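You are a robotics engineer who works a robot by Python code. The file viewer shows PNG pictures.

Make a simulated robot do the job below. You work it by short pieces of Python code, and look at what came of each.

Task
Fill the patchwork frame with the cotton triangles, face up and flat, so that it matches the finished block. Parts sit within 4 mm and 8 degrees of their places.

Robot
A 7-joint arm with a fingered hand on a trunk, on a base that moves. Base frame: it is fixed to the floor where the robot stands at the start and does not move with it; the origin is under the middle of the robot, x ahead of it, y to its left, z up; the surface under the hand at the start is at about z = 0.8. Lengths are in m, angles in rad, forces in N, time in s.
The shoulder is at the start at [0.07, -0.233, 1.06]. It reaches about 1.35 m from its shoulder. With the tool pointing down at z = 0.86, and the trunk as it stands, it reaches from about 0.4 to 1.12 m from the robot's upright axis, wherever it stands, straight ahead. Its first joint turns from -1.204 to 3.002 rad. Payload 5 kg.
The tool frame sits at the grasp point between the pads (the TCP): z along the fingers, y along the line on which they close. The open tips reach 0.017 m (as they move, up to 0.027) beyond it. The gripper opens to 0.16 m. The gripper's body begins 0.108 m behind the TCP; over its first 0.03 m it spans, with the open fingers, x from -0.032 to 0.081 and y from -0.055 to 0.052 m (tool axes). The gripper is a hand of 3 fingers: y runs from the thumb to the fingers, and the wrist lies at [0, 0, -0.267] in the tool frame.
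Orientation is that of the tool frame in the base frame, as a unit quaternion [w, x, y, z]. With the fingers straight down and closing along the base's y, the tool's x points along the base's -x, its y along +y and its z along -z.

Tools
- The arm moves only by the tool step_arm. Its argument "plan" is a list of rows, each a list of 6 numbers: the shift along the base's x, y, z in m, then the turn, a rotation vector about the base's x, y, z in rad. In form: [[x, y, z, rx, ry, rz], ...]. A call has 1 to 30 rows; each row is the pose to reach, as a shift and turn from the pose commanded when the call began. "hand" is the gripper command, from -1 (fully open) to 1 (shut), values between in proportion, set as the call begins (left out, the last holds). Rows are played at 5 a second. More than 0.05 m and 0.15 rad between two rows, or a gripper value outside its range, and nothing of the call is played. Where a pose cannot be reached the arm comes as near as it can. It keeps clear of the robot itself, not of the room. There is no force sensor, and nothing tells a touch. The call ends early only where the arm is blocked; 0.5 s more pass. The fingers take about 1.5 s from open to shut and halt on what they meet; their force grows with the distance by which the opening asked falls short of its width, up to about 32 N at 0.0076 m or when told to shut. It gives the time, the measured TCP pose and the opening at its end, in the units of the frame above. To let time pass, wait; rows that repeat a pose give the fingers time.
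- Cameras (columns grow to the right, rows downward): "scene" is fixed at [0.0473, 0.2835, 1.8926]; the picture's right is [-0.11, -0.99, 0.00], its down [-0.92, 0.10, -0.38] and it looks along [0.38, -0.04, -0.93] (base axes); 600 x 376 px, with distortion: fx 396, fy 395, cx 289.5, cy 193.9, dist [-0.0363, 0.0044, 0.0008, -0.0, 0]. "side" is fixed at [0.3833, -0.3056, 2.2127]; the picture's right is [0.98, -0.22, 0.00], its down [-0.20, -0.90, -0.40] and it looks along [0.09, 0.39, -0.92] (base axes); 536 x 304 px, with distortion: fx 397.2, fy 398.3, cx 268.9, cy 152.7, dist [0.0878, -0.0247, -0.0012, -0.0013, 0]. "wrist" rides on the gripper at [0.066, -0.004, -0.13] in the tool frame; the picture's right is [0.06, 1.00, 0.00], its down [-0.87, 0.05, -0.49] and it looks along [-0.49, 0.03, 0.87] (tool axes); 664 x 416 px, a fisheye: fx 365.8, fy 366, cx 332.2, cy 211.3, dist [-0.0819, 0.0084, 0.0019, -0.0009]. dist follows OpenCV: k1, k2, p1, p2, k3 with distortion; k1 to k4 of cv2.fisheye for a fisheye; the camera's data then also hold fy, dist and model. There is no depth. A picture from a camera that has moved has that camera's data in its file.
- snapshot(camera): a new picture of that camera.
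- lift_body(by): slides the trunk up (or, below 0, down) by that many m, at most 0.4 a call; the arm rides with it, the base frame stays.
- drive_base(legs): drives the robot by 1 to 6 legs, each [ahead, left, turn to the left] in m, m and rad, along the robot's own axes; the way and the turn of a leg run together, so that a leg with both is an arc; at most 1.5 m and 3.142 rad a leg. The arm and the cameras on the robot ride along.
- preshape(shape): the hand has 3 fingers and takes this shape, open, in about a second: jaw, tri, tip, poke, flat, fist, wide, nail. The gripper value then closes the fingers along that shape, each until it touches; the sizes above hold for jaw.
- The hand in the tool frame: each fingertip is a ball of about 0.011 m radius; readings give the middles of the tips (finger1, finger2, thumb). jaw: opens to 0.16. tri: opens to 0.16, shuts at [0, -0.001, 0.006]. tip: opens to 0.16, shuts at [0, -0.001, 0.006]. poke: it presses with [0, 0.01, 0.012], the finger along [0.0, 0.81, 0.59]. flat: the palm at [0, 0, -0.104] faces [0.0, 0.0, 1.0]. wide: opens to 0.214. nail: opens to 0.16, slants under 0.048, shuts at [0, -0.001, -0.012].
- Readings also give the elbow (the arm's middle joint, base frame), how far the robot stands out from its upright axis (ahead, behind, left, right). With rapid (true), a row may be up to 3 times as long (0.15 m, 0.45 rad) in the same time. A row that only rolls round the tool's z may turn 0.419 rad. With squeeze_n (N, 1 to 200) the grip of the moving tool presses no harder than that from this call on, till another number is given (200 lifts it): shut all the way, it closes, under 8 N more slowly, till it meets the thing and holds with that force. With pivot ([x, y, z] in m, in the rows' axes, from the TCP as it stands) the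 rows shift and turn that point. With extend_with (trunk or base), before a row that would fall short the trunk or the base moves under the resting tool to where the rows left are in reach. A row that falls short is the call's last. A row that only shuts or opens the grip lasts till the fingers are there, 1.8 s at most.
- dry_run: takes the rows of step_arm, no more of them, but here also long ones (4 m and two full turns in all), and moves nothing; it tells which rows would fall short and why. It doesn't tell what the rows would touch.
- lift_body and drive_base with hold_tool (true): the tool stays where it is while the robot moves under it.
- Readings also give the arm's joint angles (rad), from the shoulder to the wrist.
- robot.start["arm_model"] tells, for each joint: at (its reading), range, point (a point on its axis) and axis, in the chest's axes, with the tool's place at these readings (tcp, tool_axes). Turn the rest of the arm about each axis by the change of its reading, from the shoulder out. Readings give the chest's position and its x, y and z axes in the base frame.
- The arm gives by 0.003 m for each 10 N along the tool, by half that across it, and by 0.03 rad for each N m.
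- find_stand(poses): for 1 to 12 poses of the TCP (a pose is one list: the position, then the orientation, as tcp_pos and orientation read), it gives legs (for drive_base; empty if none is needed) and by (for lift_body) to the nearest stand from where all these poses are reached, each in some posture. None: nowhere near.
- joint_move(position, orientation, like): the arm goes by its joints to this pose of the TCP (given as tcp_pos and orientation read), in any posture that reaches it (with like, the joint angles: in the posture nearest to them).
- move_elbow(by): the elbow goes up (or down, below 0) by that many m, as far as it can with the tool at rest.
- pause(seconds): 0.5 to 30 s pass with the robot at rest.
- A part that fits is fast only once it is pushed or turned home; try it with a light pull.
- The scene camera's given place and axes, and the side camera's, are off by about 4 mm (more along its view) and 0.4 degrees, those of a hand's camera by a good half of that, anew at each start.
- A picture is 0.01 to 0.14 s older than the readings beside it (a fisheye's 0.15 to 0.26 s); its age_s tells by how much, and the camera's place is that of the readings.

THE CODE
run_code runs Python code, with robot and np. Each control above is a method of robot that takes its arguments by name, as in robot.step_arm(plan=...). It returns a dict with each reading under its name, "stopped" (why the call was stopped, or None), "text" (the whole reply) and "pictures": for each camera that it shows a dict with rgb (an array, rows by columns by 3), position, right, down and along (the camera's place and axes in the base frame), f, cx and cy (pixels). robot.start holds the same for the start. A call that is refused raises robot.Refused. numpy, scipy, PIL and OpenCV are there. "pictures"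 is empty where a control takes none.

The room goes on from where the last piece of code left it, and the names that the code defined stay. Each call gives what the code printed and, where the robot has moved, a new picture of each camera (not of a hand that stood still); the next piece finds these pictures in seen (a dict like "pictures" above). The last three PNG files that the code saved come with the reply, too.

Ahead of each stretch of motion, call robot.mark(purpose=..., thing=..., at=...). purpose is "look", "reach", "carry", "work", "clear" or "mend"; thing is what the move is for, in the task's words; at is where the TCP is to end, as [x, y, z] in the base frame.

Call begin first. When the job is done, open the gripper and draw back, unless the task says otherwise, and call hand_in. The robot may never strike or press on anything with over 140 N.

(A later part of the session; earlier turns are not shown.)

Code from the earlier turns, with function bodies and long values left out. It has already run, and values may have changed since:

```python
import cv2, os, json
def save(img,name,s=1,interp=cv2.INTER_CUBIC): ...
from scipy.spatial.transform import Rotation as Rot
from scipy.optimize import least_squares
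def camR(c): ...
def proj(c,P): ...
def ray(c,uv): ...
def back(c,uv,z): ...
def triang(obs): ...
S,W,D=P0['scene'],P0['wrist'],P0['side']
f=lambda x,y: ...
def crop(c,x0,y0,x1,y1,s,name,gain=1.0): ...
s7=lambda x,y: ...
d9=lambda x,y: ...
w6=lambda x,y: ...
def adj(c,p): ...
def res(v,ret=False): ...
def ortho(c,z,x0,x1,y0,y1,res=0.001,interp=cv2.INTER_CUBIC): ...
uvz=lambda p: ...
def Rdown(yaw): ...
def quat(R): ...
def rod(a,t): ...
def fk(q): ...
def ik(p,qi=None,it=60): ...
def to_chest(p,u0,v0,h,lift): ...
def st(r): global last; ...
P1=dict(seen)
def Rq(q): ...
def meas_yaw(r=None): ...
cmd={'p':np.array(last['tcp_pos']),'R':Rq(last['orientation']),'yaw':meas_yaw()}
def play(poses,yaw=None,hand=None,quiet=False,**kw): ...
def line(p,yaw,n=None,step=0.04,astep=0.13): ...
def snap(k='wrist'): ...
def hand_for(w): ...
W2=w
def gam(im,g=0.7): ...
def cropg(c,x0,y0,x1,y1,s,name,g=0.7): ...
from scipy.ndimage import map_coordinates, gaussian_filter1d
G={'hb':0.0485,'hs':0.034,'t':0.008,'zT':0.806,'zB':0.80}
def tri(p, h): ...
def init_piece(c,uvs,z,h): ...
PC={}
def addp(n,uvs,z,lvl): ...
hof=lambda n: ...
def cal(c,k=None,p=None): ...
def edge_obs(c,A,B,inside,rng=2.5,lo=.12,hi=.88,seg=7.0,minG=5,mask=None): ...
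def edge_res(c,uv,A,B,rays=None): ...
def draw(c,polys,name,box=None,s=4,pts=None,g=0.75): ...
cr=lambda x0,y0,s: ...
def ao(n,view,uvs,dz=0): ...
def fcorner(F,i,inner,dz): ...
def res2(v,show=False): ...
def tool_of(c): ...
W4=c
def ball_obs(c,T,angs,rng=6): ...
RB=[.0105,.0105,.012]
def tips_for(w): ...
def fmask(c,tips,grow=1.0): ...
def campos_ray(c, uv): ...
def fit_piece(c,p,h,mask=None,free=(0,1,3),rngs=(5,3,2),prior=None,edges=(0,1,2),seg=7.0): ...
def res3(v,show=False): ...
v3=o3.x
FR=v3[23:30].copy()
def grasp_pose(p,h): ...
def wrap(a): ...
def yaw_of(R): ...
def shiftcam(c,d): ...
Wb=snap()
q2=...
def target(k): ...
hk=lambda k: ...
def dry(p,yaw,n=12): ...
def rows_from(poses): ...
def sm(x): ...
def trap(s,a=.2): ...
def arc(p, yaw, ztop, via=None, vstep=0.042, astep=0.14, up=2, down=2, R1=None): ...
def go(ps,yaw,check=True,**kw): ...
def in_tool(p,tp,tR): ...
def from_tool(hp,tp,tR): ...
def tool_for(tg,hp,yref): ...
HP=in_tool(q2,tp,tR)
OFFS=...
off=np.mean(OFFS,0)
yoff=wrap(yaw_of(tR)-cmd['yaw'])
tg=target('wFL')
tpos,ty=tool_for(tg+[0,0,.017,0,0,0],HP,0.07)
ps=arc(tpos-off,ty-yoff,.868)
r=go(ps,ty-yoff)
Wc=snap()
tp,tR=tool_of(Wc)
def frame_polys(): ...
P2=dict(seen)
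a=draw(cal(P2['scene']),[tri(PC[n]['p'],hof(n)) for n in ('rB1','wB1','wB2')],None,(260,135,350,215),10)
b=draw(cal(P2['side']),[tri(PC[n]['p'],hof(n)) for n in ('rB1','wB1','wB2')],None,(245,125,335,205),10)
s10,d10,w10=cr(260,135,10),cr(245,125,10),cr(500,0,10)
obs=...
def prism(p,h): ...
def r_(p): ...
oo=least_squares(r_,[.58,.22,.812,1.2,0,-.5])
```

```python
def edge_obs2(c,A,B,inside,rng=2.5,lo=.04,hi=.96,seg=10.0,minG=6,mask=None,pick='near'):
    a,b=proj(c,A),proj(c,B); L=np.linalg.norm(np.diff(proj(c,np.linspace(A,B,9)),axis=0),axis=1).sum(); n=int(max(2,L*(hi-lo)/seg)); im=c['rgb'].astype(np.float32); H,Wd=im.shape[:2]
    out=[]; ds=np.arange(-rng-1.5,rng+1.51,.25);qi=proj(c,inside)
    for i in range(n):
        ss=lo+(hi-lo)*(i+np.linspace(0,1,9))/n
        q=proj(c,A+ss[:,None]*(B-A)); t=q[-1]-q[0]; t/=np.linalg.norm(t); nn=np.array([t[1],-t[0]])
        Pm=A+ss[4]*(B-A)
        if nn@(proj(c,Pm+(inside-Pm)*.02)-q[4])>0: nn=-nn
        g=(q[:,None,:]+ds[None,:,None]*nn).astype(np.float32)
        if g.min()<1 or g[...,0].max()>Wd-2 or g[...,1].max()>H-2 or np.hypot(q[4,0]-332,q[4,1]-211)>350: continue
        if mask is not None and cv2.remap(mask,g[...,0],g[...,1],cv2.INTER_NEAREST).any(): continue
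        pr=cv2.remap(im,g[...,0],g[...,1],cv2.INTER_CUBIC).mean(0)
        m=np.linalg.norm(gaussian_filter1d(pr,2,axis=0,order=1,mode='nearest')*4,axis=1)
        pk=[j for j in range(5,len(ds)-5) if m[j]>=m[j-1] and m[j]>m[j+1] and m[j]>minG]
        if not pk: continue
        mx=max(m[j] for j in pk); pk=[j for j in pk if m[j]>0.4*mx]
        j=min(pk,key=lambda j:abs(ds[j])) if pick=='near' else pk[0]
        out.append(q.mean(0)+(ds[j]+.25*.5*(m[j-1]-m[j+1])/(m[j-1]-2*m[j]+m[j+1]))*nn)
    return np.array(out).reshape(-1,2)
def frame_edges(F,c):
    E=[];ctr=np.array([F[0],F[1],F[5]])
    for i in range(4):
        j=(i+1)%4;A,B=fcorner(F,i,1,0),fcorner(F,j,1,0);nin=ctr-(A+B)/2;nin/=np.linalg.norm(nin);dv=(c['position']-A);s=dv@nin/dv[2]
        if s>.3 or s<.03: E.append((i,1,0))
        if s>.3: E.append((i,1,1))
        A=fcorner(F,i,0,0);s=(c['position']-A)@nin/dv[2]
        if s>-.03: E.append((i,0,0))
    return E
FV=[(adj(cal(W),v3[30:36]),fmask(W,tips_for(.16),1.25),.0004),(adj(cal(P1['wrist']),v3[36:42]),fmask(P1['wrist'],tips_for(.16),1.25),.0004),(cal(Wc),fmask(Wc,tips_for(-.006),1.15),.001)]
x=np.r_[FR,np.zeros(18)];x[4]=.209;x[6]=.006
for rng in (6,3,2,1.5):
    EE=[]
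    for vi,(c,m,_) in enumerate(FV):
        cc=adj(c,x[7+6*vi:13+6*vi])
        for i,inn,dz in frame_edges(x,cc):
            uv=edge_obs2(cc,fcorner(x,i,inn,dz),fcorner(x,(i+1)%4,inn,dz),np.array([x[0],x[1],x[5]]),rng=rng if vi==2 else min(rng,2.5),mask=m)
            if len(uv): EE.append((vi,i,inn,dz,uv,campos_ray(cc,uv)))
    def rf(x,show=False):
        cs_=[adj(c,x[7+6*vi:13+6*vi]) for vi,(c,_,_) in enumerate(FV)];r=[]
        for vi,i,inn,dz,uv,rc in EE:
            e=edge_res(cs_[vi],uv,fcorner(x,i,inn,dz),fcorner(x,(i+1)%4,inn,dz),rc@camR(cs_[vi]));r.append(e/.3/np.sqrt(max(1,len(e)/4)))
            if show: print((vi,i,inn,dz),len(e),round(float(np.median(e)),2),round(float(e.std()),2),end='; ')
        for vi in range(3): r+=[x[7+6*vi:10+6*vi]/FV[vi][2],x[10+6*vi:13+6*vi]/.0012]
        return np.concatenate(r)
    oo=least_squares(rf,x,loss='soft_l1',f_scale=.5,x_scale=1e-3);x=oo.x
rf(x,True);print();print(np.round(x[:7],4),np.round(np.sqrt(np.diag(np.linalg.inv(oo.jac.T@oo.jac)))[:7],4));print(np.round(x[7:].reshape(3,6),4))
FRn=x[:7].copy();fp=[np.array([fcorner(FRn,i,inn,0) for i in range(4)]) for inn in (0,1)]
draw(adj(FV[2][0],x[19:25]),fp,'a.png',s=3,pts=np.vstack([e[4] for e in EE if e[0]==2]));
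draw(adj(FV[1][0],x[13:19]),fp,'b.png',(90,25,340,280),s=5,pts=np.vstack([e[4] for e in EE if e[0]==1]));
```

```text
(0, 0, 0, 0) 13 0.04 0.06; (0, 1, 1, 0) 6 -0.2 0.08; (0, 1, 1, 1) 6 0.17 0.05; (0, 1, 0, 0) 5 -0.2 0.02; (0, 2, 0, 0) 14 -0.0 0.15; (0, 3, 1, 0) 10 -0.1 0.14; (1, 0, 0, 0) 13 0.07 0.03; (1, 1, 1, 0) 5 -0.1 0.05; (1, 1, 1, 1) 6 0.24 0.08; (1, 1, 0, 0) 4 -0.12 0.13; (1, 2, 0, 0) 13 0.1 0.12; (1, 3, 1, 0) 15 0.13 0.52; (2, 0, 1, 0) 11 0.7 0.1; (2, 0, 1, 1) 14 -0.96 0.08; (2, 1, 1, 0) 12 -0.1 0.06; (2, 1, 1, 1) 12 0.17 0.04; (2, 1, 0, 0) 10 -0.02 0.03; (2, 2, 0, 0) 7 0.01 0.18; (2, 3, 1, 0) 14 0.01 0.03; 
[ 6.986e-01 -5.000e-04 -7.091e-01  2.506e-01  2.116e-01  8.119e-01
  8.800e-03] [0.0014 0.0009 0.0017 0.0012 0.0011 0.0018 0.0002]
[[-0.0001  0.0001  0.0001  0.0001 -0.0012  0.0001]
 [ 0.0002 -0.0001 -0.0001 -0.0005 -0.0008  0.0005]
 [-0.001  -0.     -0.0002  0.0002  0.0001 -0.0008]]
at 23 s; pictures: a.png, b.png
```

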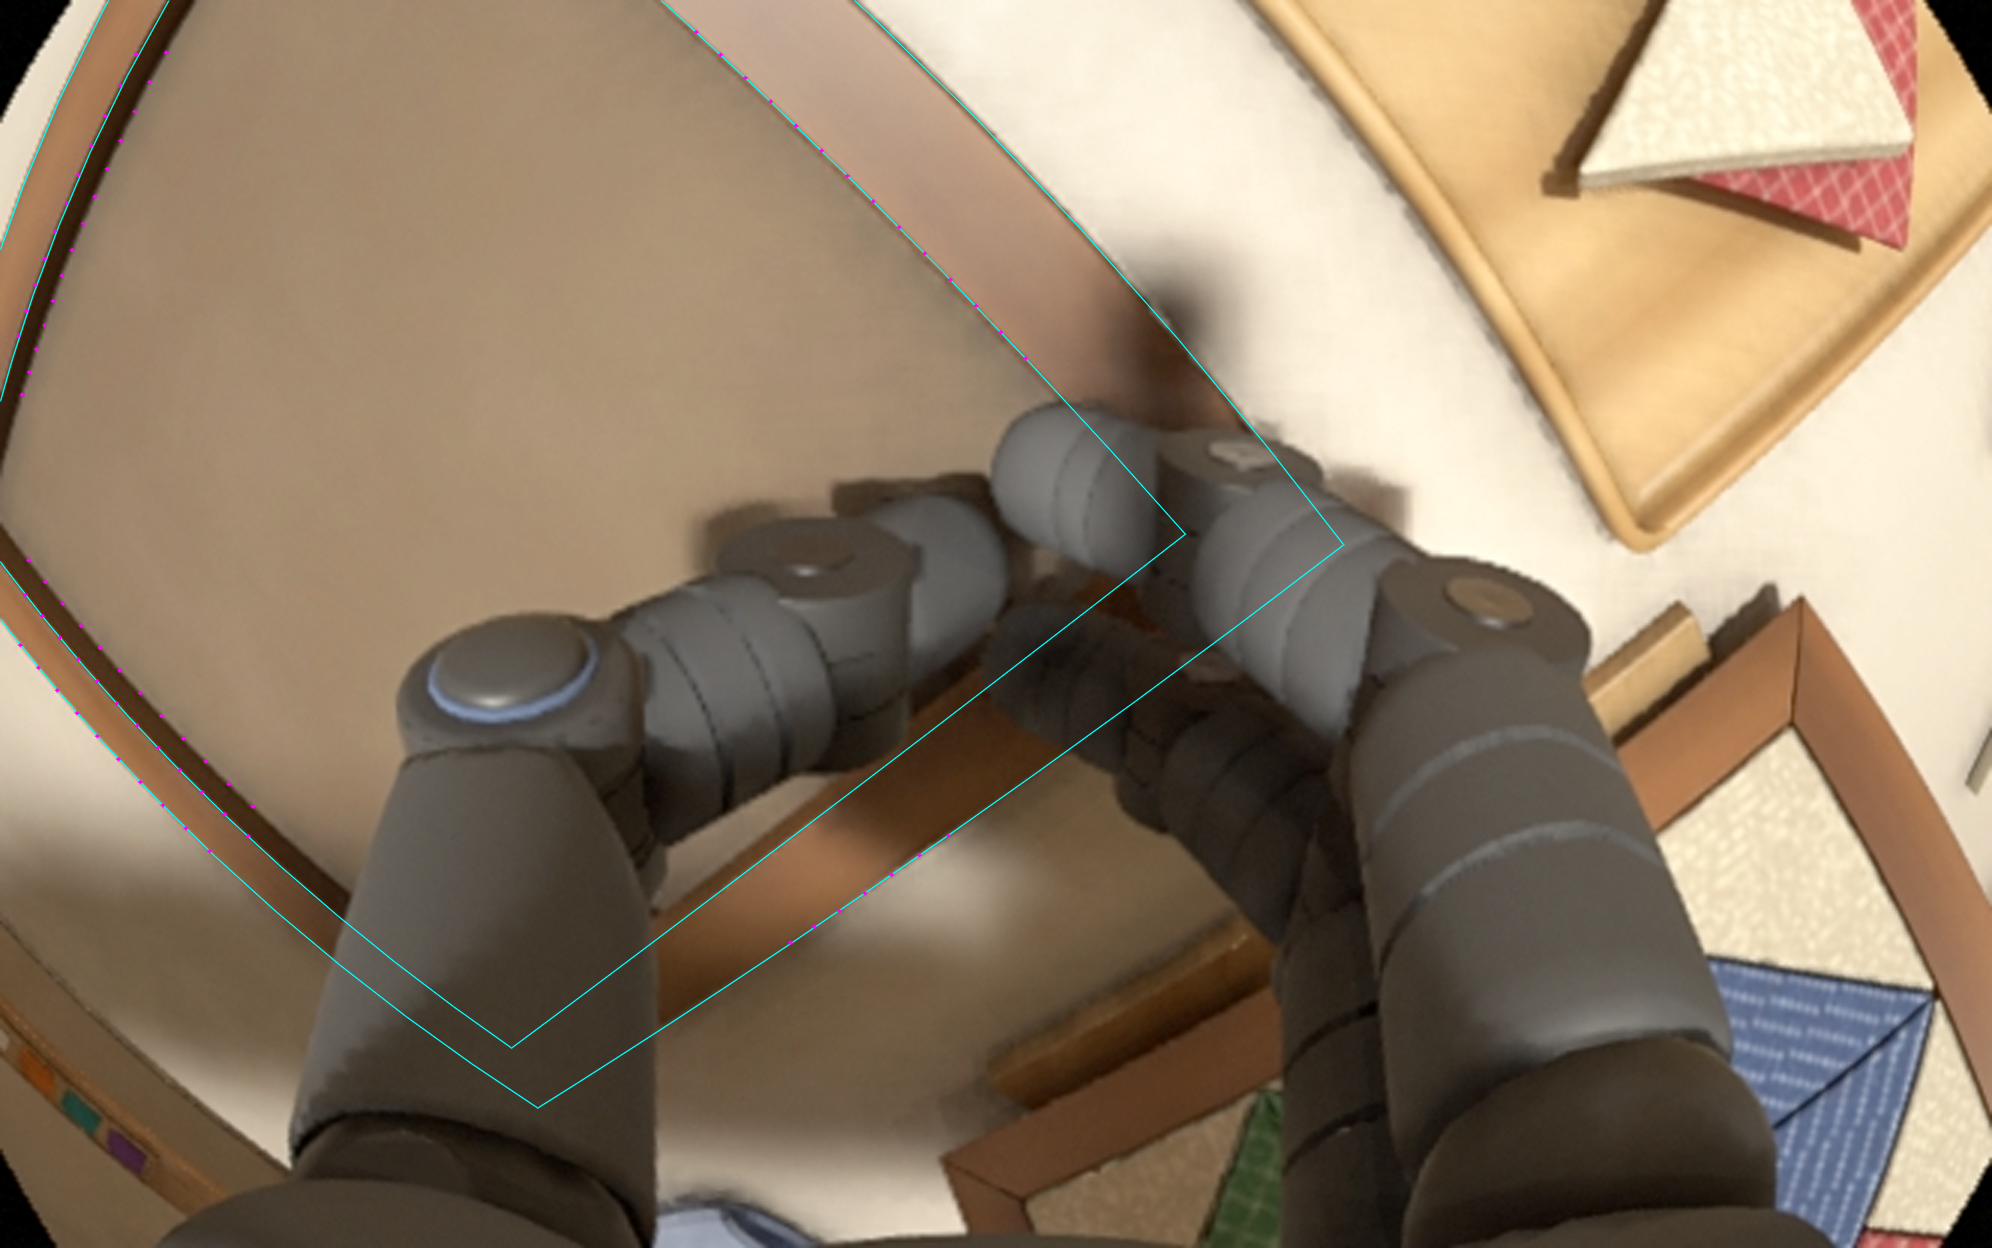

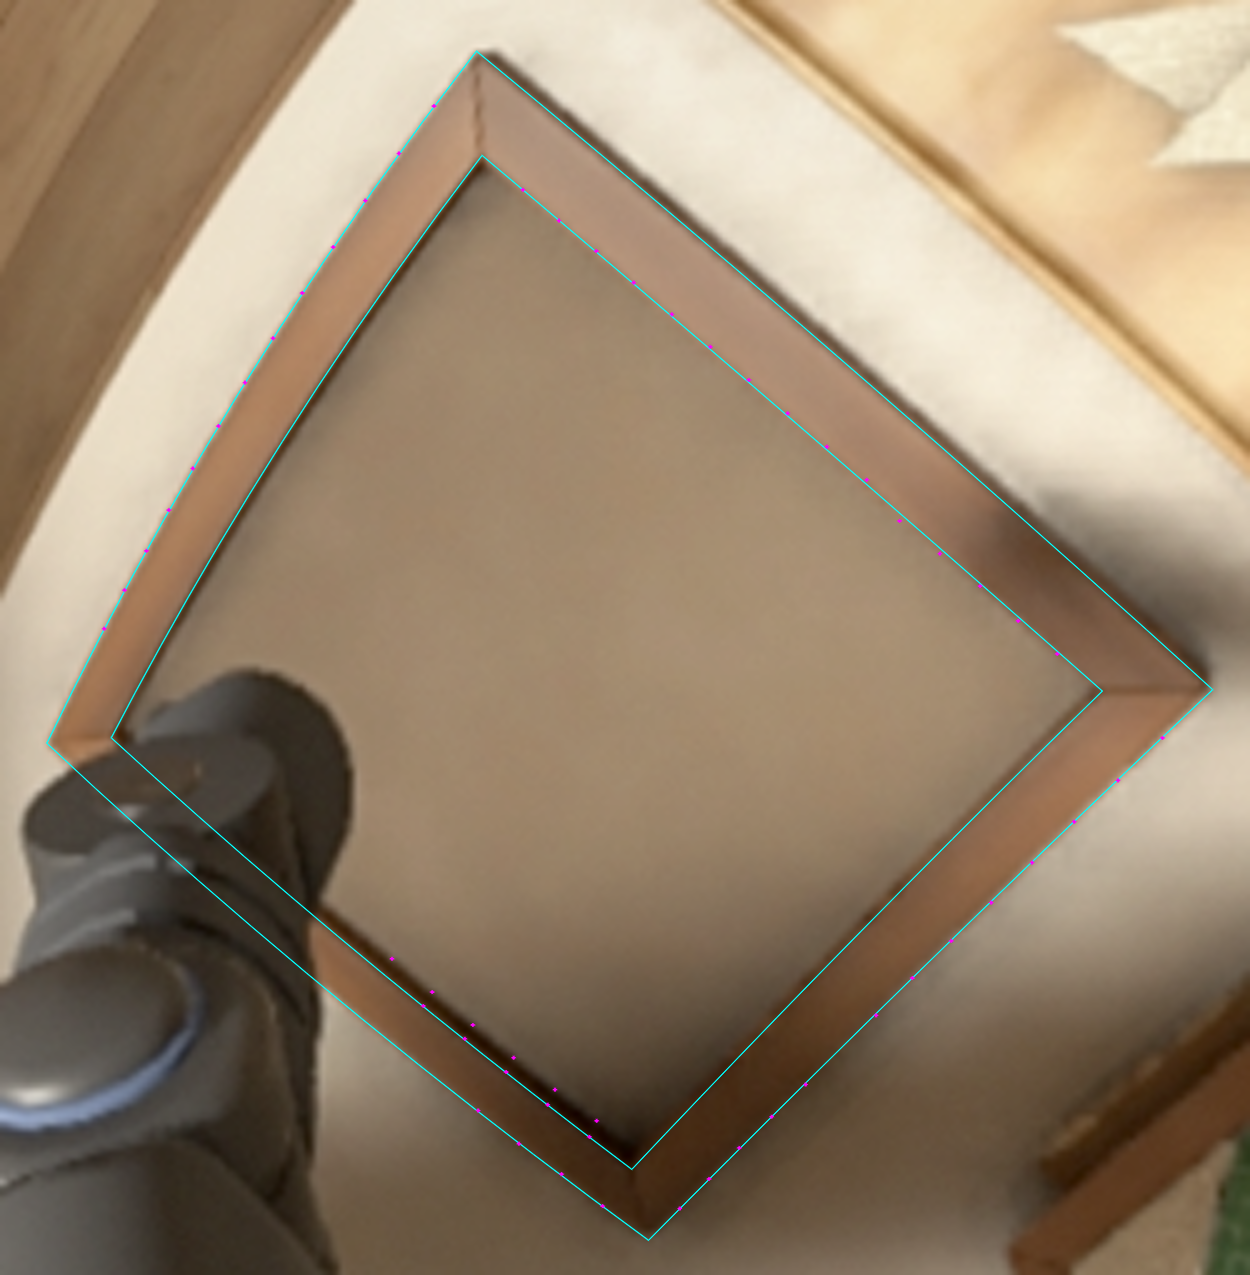

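```python
FR=FRn.copy();FR[4]=.2112;FR[5]=.8124;FR[6]=.0085
TRAY=back(cal(S),np.array([s7(752,146),s7(1326,500),s7(735,1366),s7(120,912)]),.811);print(np.round(TRAY,4))
def seg_d(P,A,B):
    t=np.clip((P-A)@(B-A)/((B-A)@(B-A)),0,1);return np.linalg.norm(P-A-t*(B-A))
def prism_d(P,p,h):
    X=tri(p,h);n=np.cross(X[1]-X[0],X[2]-X[0]);n/=np.linalg.norm(n);z=(P-X[0])@n;Q=P-z*n
    ins=all(np.cross(X[(i+1)%3]-X[i],Q-X[i])@n>=0 for i in range(3));d=0 if ins else min(seg_d(Q,X[i],X[(i+1)%3]) for i in range(3))
    return np.hypot(d,max(z,-G['t']-z,0))
PC['rB2']={'big':True,'lvl':'T','p':PC['rB1']['p']-[0,0,.009,0,0,0]}
def clear(p,R,w,skip=(),lim=.006,dzs=(0,.004,.008,.014,.02)):
    R=R.as_matrix() if hasattr(R,'as_matrix') else R;out={}
    for i,T in enumerate(tips_for(w)):
        s=np.sign(T[1])
        for dT,rr in ((np.zeros(3),RB[i]),(np.array([0,s*.004,-.012]),RB[i]),(np.array([0,s*.009,-.026]),RB[i]+.003)):
            for dz in dzs:
                P=p+R@(T+dT-[0,0,dz])
                for n,v_ in PC.items():
                    if n in skip or np.linalg.norm(v_['p'][:2]-P[:2])>.08: continue
                    d=prism_d(P,v_['p'],hof(n))-rr
                    if d<lim: out[(i,n)]=min(out.get((i,n),1e3),round(d*1e3,1))
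                for k in range(4):
                    d=seg_d(P,TRAY[k]-[0,0,.002],TRAY[(k+1)%4]-[0,0,.002])-rr-.003
                    if d<lim: out[(i,'rim')]=min(out.get((i,'rim'),1e3),round(d*1e3,1))
    return {k:float(v) for k,v in out.items()}
for n in PC:
    if n=='wB3': continue
    gp,gy=grasp_pose(PC[n]['p'],hof(n));gp[2]=PC[n]['p'][2]+.0083
    print(n,np.round(PC[n]['p'],4),clear(gp,Rdown(gy),hof(n)-.0115+.010,skip=(n,)))
```

```text
[[0.6711 0.2376 0.811 ]
 [0.4763 0.0124 0.811 ]
 [0.1494 0.2934 0.811 ]
 [0.3471 0.5217 0.811 ]]
rB1 [0.5678 0.2439 0.822  0.9057 0.     0.    ] {(0, 'rim'): 5.4, (1, 'rim'): 4.5, (2, 'wB1'): 4.4, (2, 'wB3'): -9.5}
wB1 [0.5154 0.1833 0.822  0.8966 0.     0.    ] {(0, 'wB3'): -4.6, (1, 'wB2'): 2.4, (1, 'wB3'): -1.6, (2, 'wB2'): 1.9}
wB2 [0.5466 0.1698 0.813  2.5814 0.     0.    ] {(0, 'wB1'): 1.4, (1, 'wB1'): -10.5, (2, 'wB1'): -3.5}
yB1 [0.4176 0.2716 0.817  0.912  0.     0.    ] {}
yB2 [ 0.4248  0.2401  0.813  -0.583   0.      0.    ] {(0, 'wB1'): -1.1}
gB1 [0.3697 0.4169 0.817  0.781  0.     0.    ] {(0, 'rS1'): -1.8, (0, 'rim'): 0.9, (1, 'rim'): 2.5}
bB1 [0.3154 0.3555 0.813  0.8782 0.     0.    ] {}
rS1 [ 0.3642  0.4734  0.813  -1.5132  0.      0.    ] {(0, 'gB1'): -10.5, (1, 'gB1'): -10.1, (2, 'rim'): 0.2}
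rS2 [0.23   0.2553 0.813  0.9444 0.     0.    ] {(2, 'rim'): -4.6}
wS1 [0.2704 0.3034 0.813  0.8677 0.     0.    ] {(2, 'rS2'): 1.7}
wS2 [0.3297 0.1702 0.813  0.809  0.     0.    ] {(2, 'rim'): -4.4}
bS1 [0.3703 0.2171 0.813  0.8535 0.     0.    ] {(1, 'yB2'): 2.6, (2, 'wS2'): 1.0}
yS1 [0.4697 0.1312 0.813  0.8211 0.     0.    ] {(1, 'wB2'): -0.3, (2, 'gS1'): 0.4, (2, 'gS2'): -1.6}
gS1 [0.4304 0.0832 0.817  0.9147 0.     0.    ] {(0, 'gS2'): -4.7, (1, 'gS2'): -2.5, (2, 'rim'): -1.5}
gS2 [ 0.4385  0.1273  0.813  -2.4327  0.      0.    ] {(0, 'gS1'): -10.3, (1, 'gS1'): 0.9, (2, 'yS1'): -3.5}
wB4 [ 0.697   0.4742  0.809  -2.3346  0.      0.    ] {}
yS2 [ 0.6005  0.3895  0.809  -2.1033  0.      0.    ] {}
bS2 [0.5564 0.4676 0.809  0.8848 0.     0.    ] {}
wS3 [ 0.3109  0.5423  0.809  -1.8301  0.      0.    ] {(0, 'rim'): -2.5}
wS4 [0.1328 0.312  0.809  2.4235 0.     0.    ] {(2, 'rim'): -6.1}
gB2 [ 0.2675  0.7377  0.809  -0.6127  0.      0.    ] {}
bB2 [0.2064 0.5465 0.809  2.2772 0.     0.    ] {}
rB2 [0.5678 0.2439 0.813  0.9057 0.     0.    ] {(0, 'rB1'): 3.3, (0, 'rim'): -0.3, (1, 'rB1'): 3.3, (1, 'rim'): -1.8, (2, 'rB1'): 4.5, (2, 'wB1'): 1.7, (2, 'wB3'): -12.0}
at 23 s; pictures: none, as the robot has not moved
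```

```python
OFFS.append(tool_of(Wc)[0]+x[19:22]-cmd['p']);off=np.mean(OFFS,0);print(np.round(OFFS,4))
gp,gy=grasp_pose(PC['wB1']['p'],G['hb']);gp[2]=.857
robot.mark(purpose='mend',thing='big white cotton triangle on top of the pair',at=gp.tolist())
r=go(arc(gp-off,gy-yoff,.868),gy-yoff,hand=hand_for(.044));print(r['fingertips'])
Wd=snap()
def allpolys(c=None): return [tri(v_['p'],hof(n)) for n,v_ in PC.items() if c is None or np.linalg.norm(v_['p'][:2]-c['position'][:2])<.3]
draw(cal(Wd),allpolys(Wd),'a.png',s=3);
```

```text
[[-0.0034  0.001   0.0014]
 [-0.0032  0.0013  0.0007]
 [-0.0027  0.0018  0.0019]
 [-0.0033  0.0005 -0.0009]]
t 25.3 stopped None tcp [0.5287, 0.1978, 0.8584] q [0.002, 0.33, 0.944, 0.0] open 0.0437 elbow uvz [0.6296 0.3345 1.3779] J [1.639, 0.874, -2.012, 2.07, -1.213, -0.152, 2.702]
[[0.0151, 0.033, 0.0067], [-0.0146, 0.033, 0.0068], [-0.0001, -0.0334, 0.006]]
at 25 s; pictures: scene, wrist, side, a.png
```

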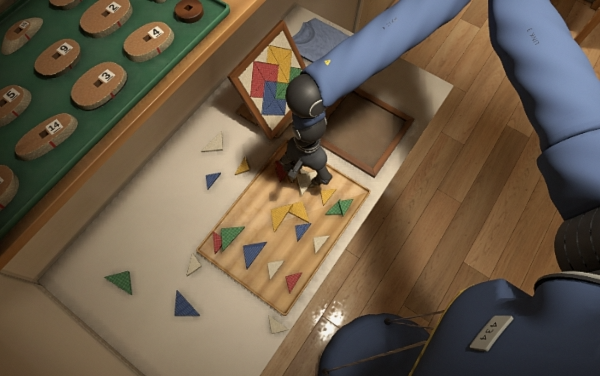

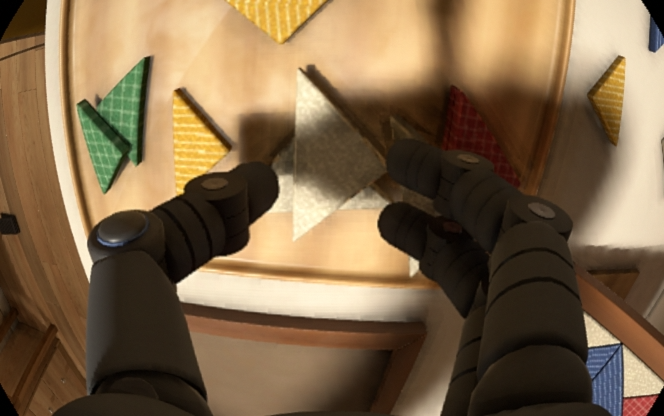

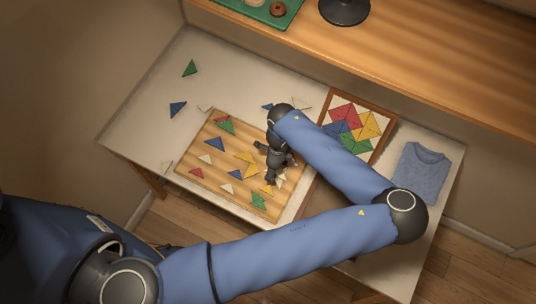

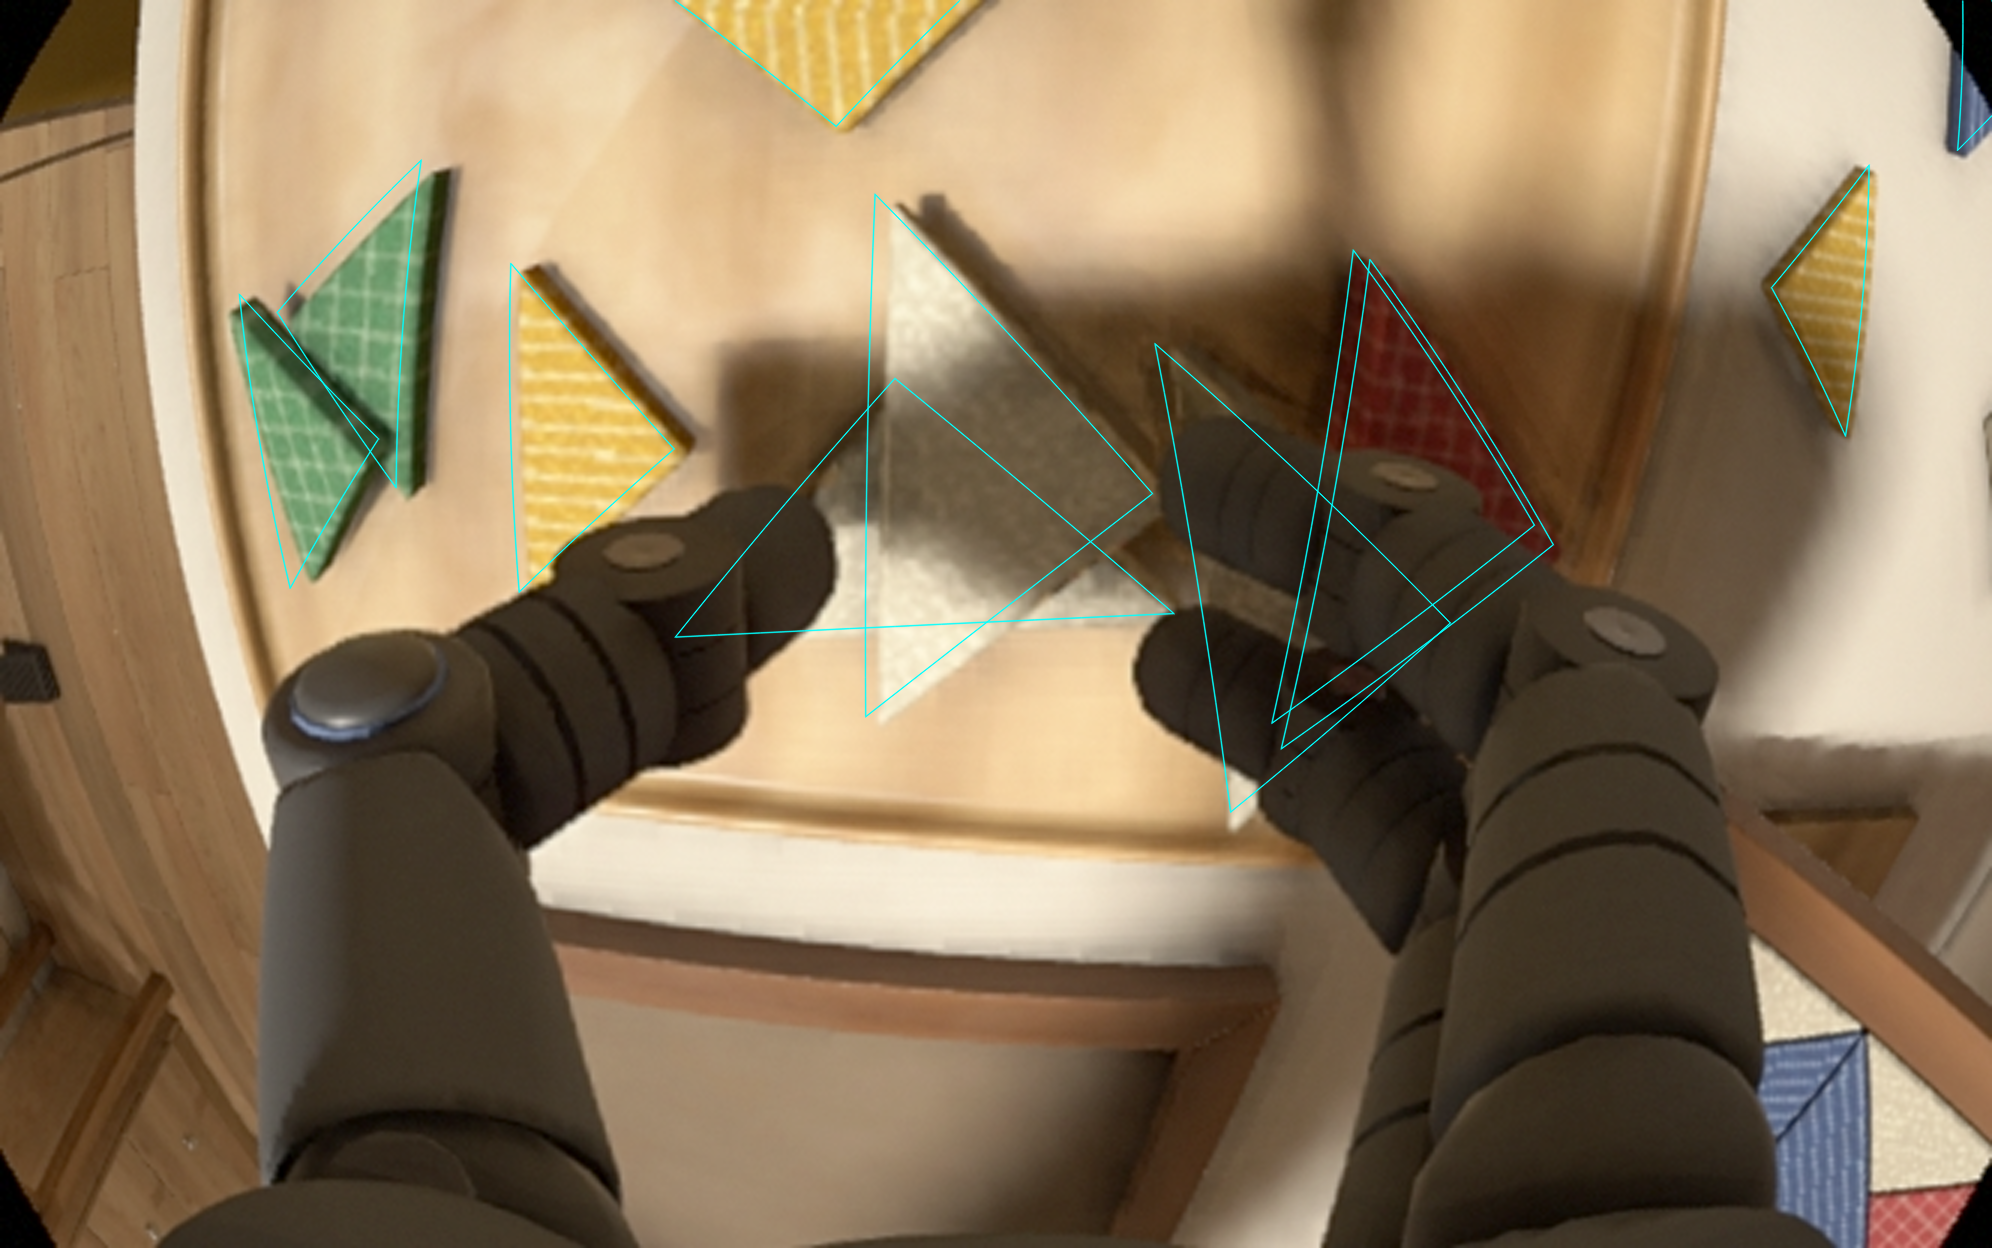

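```python
def hullmask(c,p,h,m,grow=3):
    q=proj(c,np.vstack(prism(p,h)));hh=cv2.convexHull(np.round(q).astype(np.int32));cv2.fillConvexPoly(m,hh,1);cv2.polylines(m,[hh],True,1,grow*2);return m
def occl(c,n,base,pcs=None):
    m=base.copy();pcs=pcs or PC
    for k,v_ in pcs.items():
        if k!=n and v_['p'][2]>pcs[n]['p'][2]+.002 and np.linalg.norm(v_['p'][:2]-pcs[n]['p'][:2])<.12: hullmask(c,v_['p'],hof(k),m,2)
    return m
def gradimg(c):
    im=cv2.GaussianBlur(gam(c['rgb'],.7).astype(np.float32),(0,0),1.0)
    return cv2.Sobel(im,cv2.CV_32F,1,0,ksize=3)/8,cv2.Sobel(im,cv2.CV_32F,0,1,ksize=3)/8
def edge_samples(c,A,B,mask,step=.003,lo=.08,hi=.92):
    n=int(np.linalg.norm(B-A)*(hi-lo)/step);P=A+np.linspace(lo,hi,n)[:,None]*(B-A);q=proj(c,P);t=proj(c,P+(B-A)*.01)-q;t/=np.linalg.norm(t,axis=1)[:,None]
    ok=(q[:,0]>10)&(q[:,0]<653)&(q[:,1]>10)&(q[:,1]<405)&(np.hypot(q[:,0]-332,q[:,1]-211)<345);qi=np.clip(q,0,[663,415]).astype(int);ok&=mask[qi[:,1],qi[:,0]]==0
    return P[ok],np.stack([t[:,1],-t[:,0]],1)[ok]
def escore(c,gr,P,N):
    q=proj(c,P).astype(np.float32);gx=cv2.remap(gr[0],q[None,:,0],q[None,:,1],cv2.INTER_LINEAR)[0];gy=cv2.remap(gr[1],q[None,:,0],q[None,:,1],cv2.INTER_LINEAR)[0]
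    return np.sqrt(np.linalg.norm(gx*N[:,:1]+gy*N[:,1:],axis=1)).mean()
def localize(c0,ns,w,frame=True,base=None,p_prior=None,show=None,R=.004,zsig=.001):
    cc=cal(c0);base=fmask(c0,tips_for(w),1.08) if base is None else base
    d0=np.zeros(3) if p_prior is None else p_prior-tool_of(c0)[0]
    L=[]
    for n in ns:
        X=tri(PC[n]['p'],hof(n));m=occl(cc,n,base)
        L+=[(n,X[i],X[(i+1)%3],X.mean(0),m,'first') for i in range(3)]
    if frame:
        m=base.copy()
        for k,v_ in PC.items():
            if v_.get('in') and 0: hullmask(cc,v_['p'],hof(k),m,1)
        for i,inn,dz in frame_edges(FR,cc):
            if dz==0: L.append(('F%d%d'%(i,inn),fcorner(FR,i,inn,dz),fcorner(FR,(i+1)%4,inn,dz),np.array([FR[0],FR[1],FR[5]]),m,'near'))
    sp=[edge_samples(adj(cc,np.r_[d0,0,0,0]),l[1],l[2],l[4]) for l in L];P=np.vstack([s[0] for s in sp]);N=np.vstack([s[1] for s in sp]);gr=gradimg(cc)
    g=np.arange(-R,R+1e-9,.0005);best=max((escore(shiftcam(cc,d0+[a,b,0]),gr,P,N)-.01*(a*a+b*b)/4e-6,a,b) for a in g for b in g)
    x=np.r_[d0+[best[1],best[2],0],0,0,0]
    for rng in (2.5,1.5):
        c1=adj(cc,x);EE=[]
        for nm,A,B,ins,m,pk in L:
            uv=edge_obs2(c1,A,B,ins,rng=rng,mask=m,lo=.1,hi=.9,seg=8,minG=4,pick=pk)
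            if len(uv): EE.append((nm,A,B,uv,campos_ray(c1,uv)))
        def rs(x):
            c2=adj(cc,x);Rc=camR(c2)
            return np.concatenate([edge_res(c2,uv,A,B,rc@Rc)/.35/np.sqrt(max(1,len(uv)/4)) for nm,A,B,uv,rc in EE]+[(x[:3]-d0)/np.array([.002,.002,zsig]),x[3:]/.0012])
        oo=least_squares(rs,x,loss='cauchy',f_scale=.8,x_scale=1e-3);x=oo.x
    c2=adj(cc,x);c2['raw']=c0;tp,tR=tool_of(c0);Rd=Rot.from_rotvec(x[3:]).as_matrix();c2['tR']=Rd@tR;c2['tp']=c2['position']+Rd@(tp-cc['position']);c2['base']=base
    c2['EE']=EE;c2['x']=x
    e=np.concatenate([edge_res(c2,uv,A,B) for nm,A,B,uv,rc in EE])
    print('loc shift mm',np.round(x[:3]*1e3,1),'rot mrad',np.round(x[3:]*1e3,1),'n',len(e),'med',round(float(np.median(np.abs(e))),2),'tp-cmd',np.round((c2['tp']-cmd['p'])*1e3,1),'yaw-cmd',round(wrap(yaw_of(c2['tR'])-cmd['yaw'])*1e3,1))
    return c2
Ld=localize(Wd,['wB1','yS1','rB1','yS2','wB2'],.044,p_prior=cmd['p']+off)
cropg(Wd,360,90,480,290,7,'b.png',.5)
cropg(Wd,60,40,180,200,8,'c.png',.8)
draw(Ld,allpolys(Ld)+frame_polys(),'a.png',s=3,pts=np.vstack([e[3] for e in Ld['EE']]));
```

```text
loc shift mm [-3.8 -1.1 -0.8] rot mrad [-1.1 -6.7 -2.3] n 116 med 0.25 tp-cmd [-3.   0.4  1.2] yaw-cmd -2.6
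at 25 s; pictures: b.png, c.png, a.png
```

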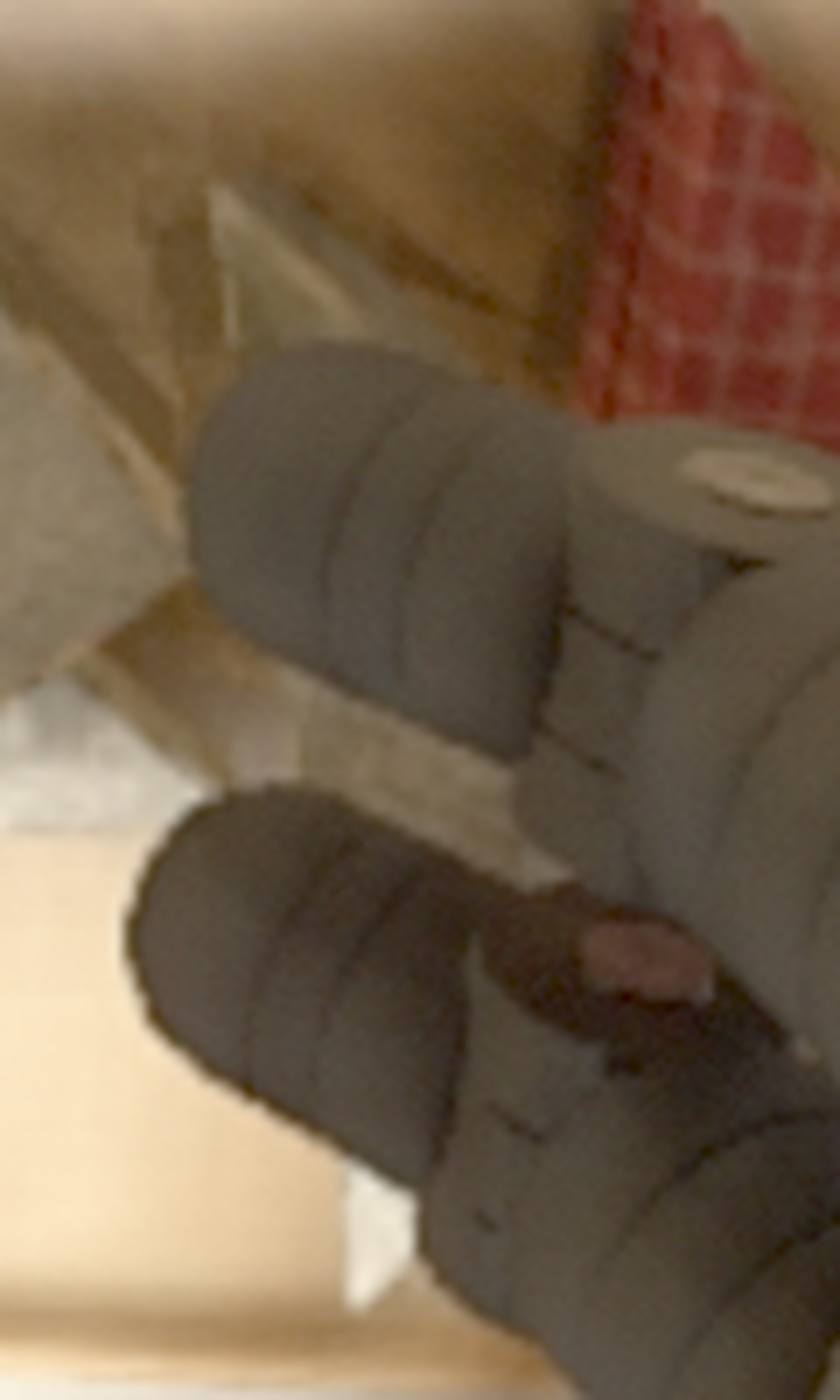

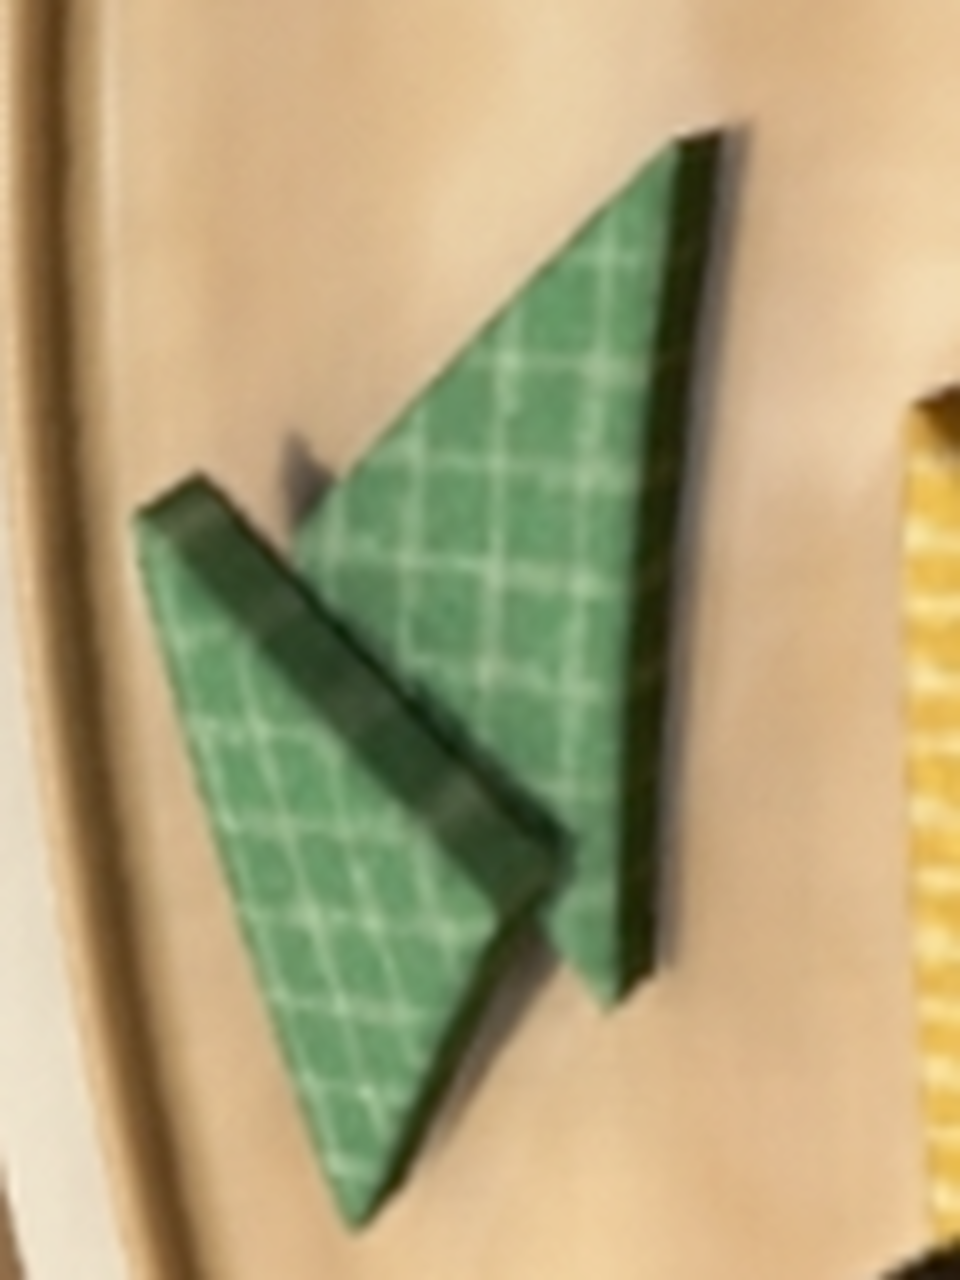

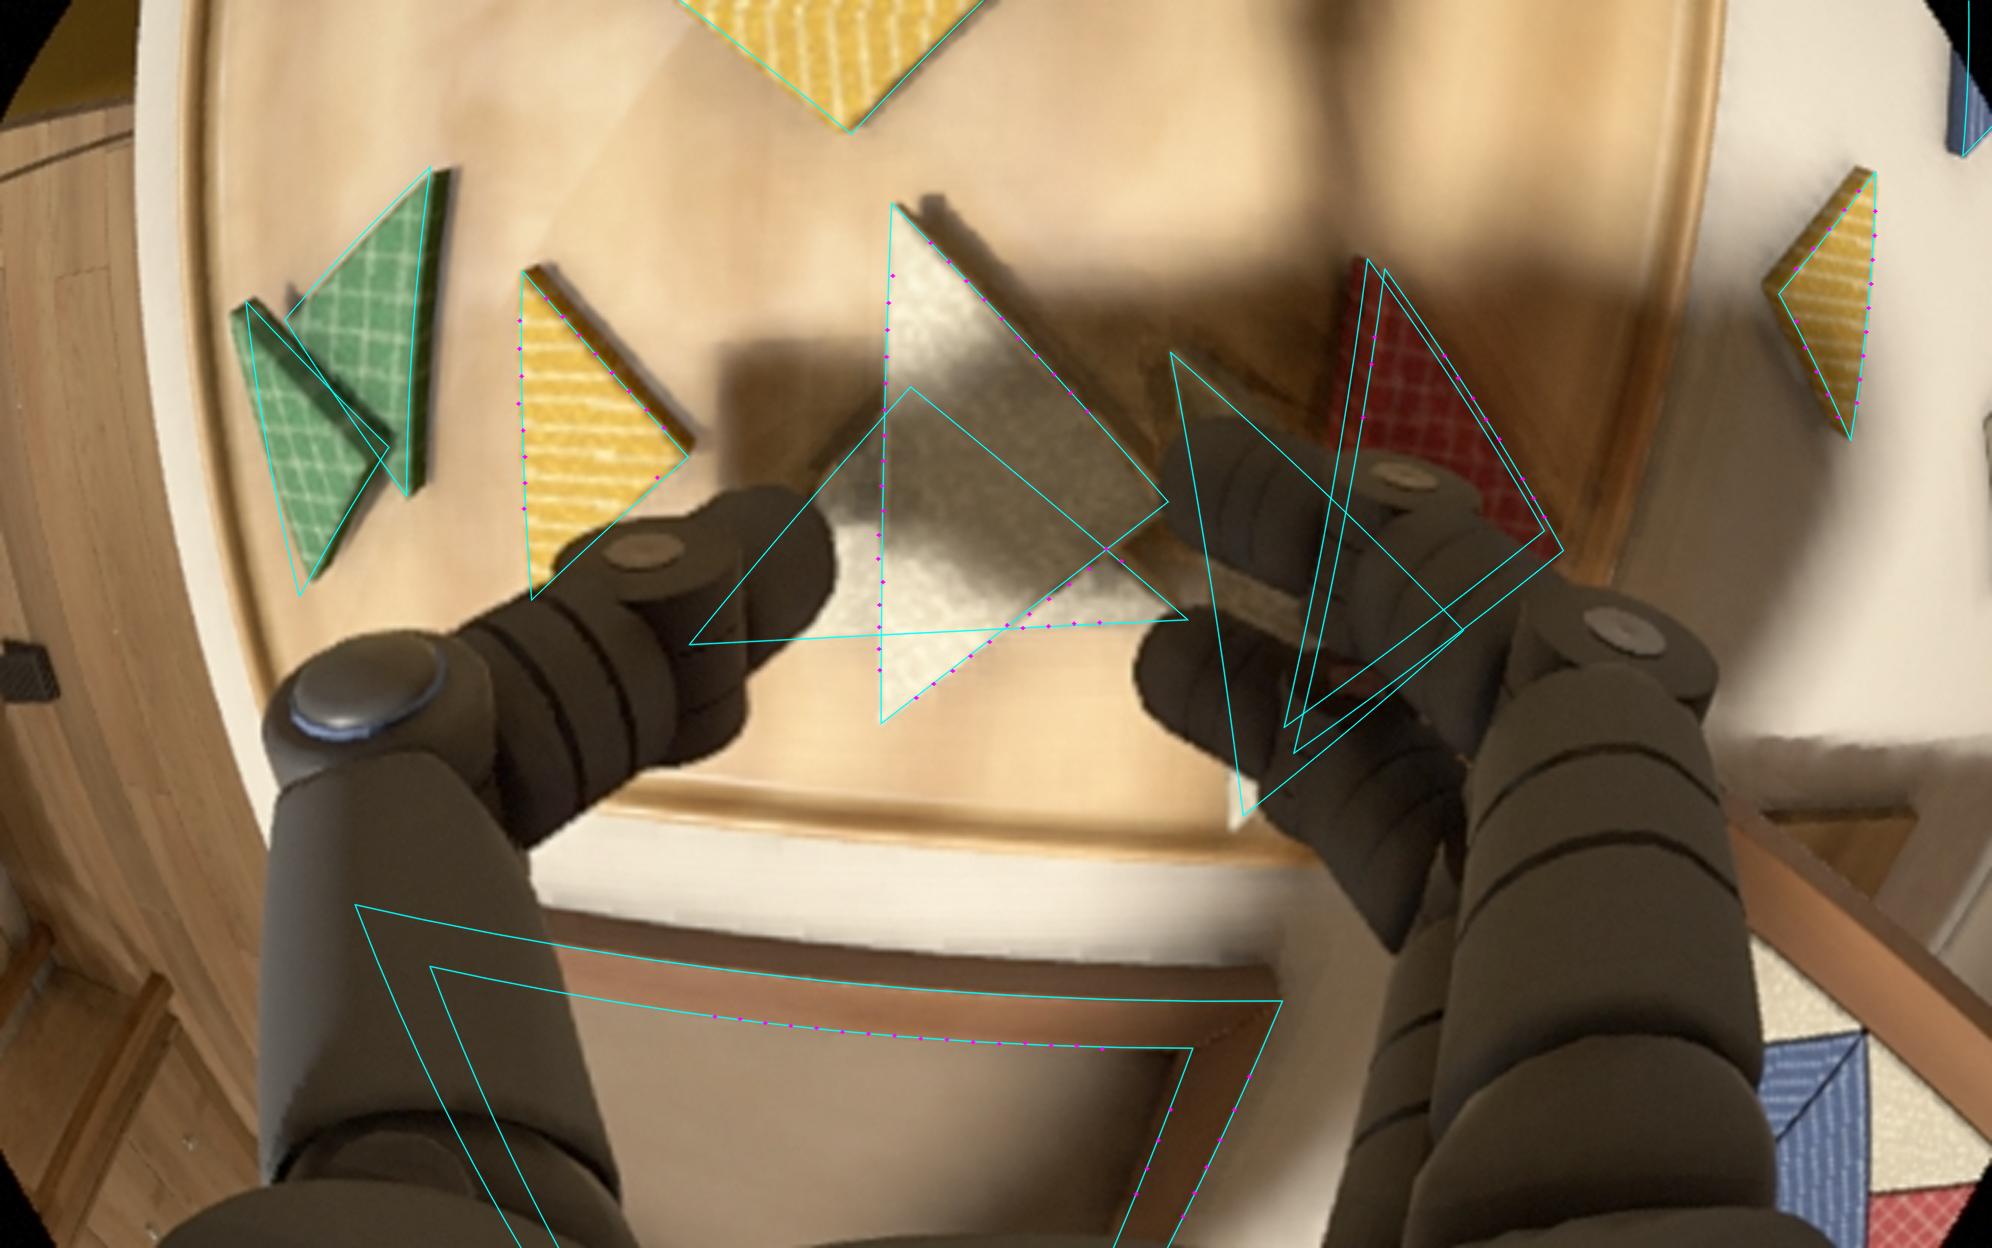

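```python
b7,c8=cr(360,90,7),cr(60,40,8)
def fit6(obs,p0,h,floor=None):
    def r_(p):
        X=prism(p,h);r=[(proj(c,X[d][i])-uv)/(0.6 if c['model']=='fisheye' else .5) for c,i,d,uv in obs]
        if floor: r.append([(X[1][:,2].min()-floor)/.0003])
        return np.concatenate(r)
    oo=least_squares(r_,p0,loss='soft_l1');print(np.round(oo.x,4),np.round(oo.fun,1));print(np.round(prism(oo.x,h),4).tolist());return oo.x
Lc=adj(cal(Wc),np.r_[-.001,0,-.0002,0,0,-.0008])
obs=[(o_[0] if o_[0]['model']!='fisheye' else Lc,*o_[1:]) for o_ in obs]+[(Ld,1,0,b7(212,178)),(Ld,2,0,b7(350,1318))]
PC['wB3']['p']=fit6(obs,PC['wB3']['p'],G['hb'],.804)
og=[(Ld,0,0,c8(505,915)),(Ld,1,0,c8(131,515)),(Ld,2,0,c8(352,1237)),(Ld,0,1,c8(567,852)),(Ld,1,1,c8(200,472)),(cal(S),2,0,s7(1215,552)),(cal(S),1,0,s7(1142,672))]
PC['gS1']['p']=fit6(og,PC['gS1']['p']+[0,0,0,0,0,-.2],G['hs'],.804)
for n in ('gS2','yB2'):
    p,E,e=fit_piece(Ld,PC[n]['p'],hof(n),occl(Ld,n,Ld['base']),rngs=(3,2,1.5),prior=[.002]*3+[.03]*3);print(n,np.round(p-PC[n]['p'],4),e);PC[n]['p']=p
gp,gy=grasp_pose(PC['wB1']['p'],G['hb']);gp[2]=.822+.0083
for w_,sh,dyaw in ((.044,0,0),(.044,-.003,0),(.036,0,0),(.044,-.003,.15),(.044,-.003,-.15)):
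    R=Rdown(gy+dyaw);print(w_,sh,dyaw,clear(gp+R.apply([0,sh,0]),R,w_))
for c_,l_ in ((Wc,None),(Wd,Ld),(Wb,None),(W4,None),(W2,None)):
    tR=tool_of(c_)[1];print(np.round(tR[:2,2]*1e3,1),None if l_ is None else np.round(l_['tR'][:2,2]*1e3,1))
```

```text
[ 0.5695  0.2153  0.8187  1.1908 -0.1682 -0.6106] [ 1.   1.   0.8 -0.1  1.2 -0.3 -0.9  1.6 -0.5 -0.2 -0.1  1.6  0.3 -0.1
  1.9 -3.5  0.1  0.9 -1.1  0.3  0.   2.8  0.9 -0.8 -0.2]
[[[0.5819, 0.2526, 0.8461], [0.5265, 0.235, 0.8112], [0.6125, 0.1955, 0.8263]], [[0.5851, 0.2568, 0.8388], [0.5297, 0.2392, 0.8039], [0.6157, 0.1998, 0.819]]]
[ 0.4306  0.0831  0.8178  0.9256  0.159  -0.2009] [-0.4  0.2 -1.3  0.1 -0.3  1.2  1.5 -0.1  0.4 -1.8 -0.4 -0.1  0.6 -0.3
 -0.3]
[[[0.4506, 0.1087, 0.8244], [0.4041, 0.1024, 0.823], [0.4571, 0.0638, 0.8126]], [[0.4506, 0.111, 0.8157], [0.4041, 0.1046, 0.8143], [0.4571, 0.0661, 0.8039]]]
gS2 [ 0.001   0.0002  0.     -0.005   0.      0.    ] 0.0664063951159099
yB2 [-0.0003 -0.0003  0.     -0.019   0.      0.    ] 0.18900361956041983
0.044 0 0 {(0, 'wB1'): 2.6, (0, 'wB3'): -2.5, (1, 'wB1'): 2.6, (1, 'wB2'): 2.0, (1, 'wB3'): -2.0, (2, 'wB1'): 3.6, (2, 'wB2'): 1.5}
0.044 -0.003 0 {(0, 'wB1'): 0.5, (0, 'wB3'): -0.8, (1, 'wB1'): 0.5, (1, 'wB2'): 1.2, (1, 'wB3'): 0.2, (2, 'wB2'): 2.6}
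0.036 0 0 {(0, 'wB1'): -0.2, (0, 'wB3'): -0.2, (1, 'wB1'): -0.2, (1, 'wB2'): 1.0, (1, 'wB3'): 1.0, (2, 'wB1'): -0.3, (2, 'wB2'): 0.5}
0.044 -0.003 0.15 {(0, 'wB1'): 1.7, (0, 'wB3'): 0.7, (1, 'wB1'): -1.4, (1, 'wB2'): 3.7, (1, 'wB3'): -1.5, (2, 'wB2'): 1.0}
0.044 -0.003 -0.15 {(0, 'wB1'): -1.4, (0, 'wB3'): -1.8, (1, 'wB1'): 1.7, (1, 'wB2'): 0.3, (1, 'wB3'): 2.9, (2, 'wB2'): 4.5}
[-0.5 -0. ] None
[ 5.1 -3.8] [11.7 -4.9]
[-0.2 -1.5] None
[1.6 0.2] None
[ 2.1 -0.5] None
at 25 s; pictures: none, as the robot has not moved
```

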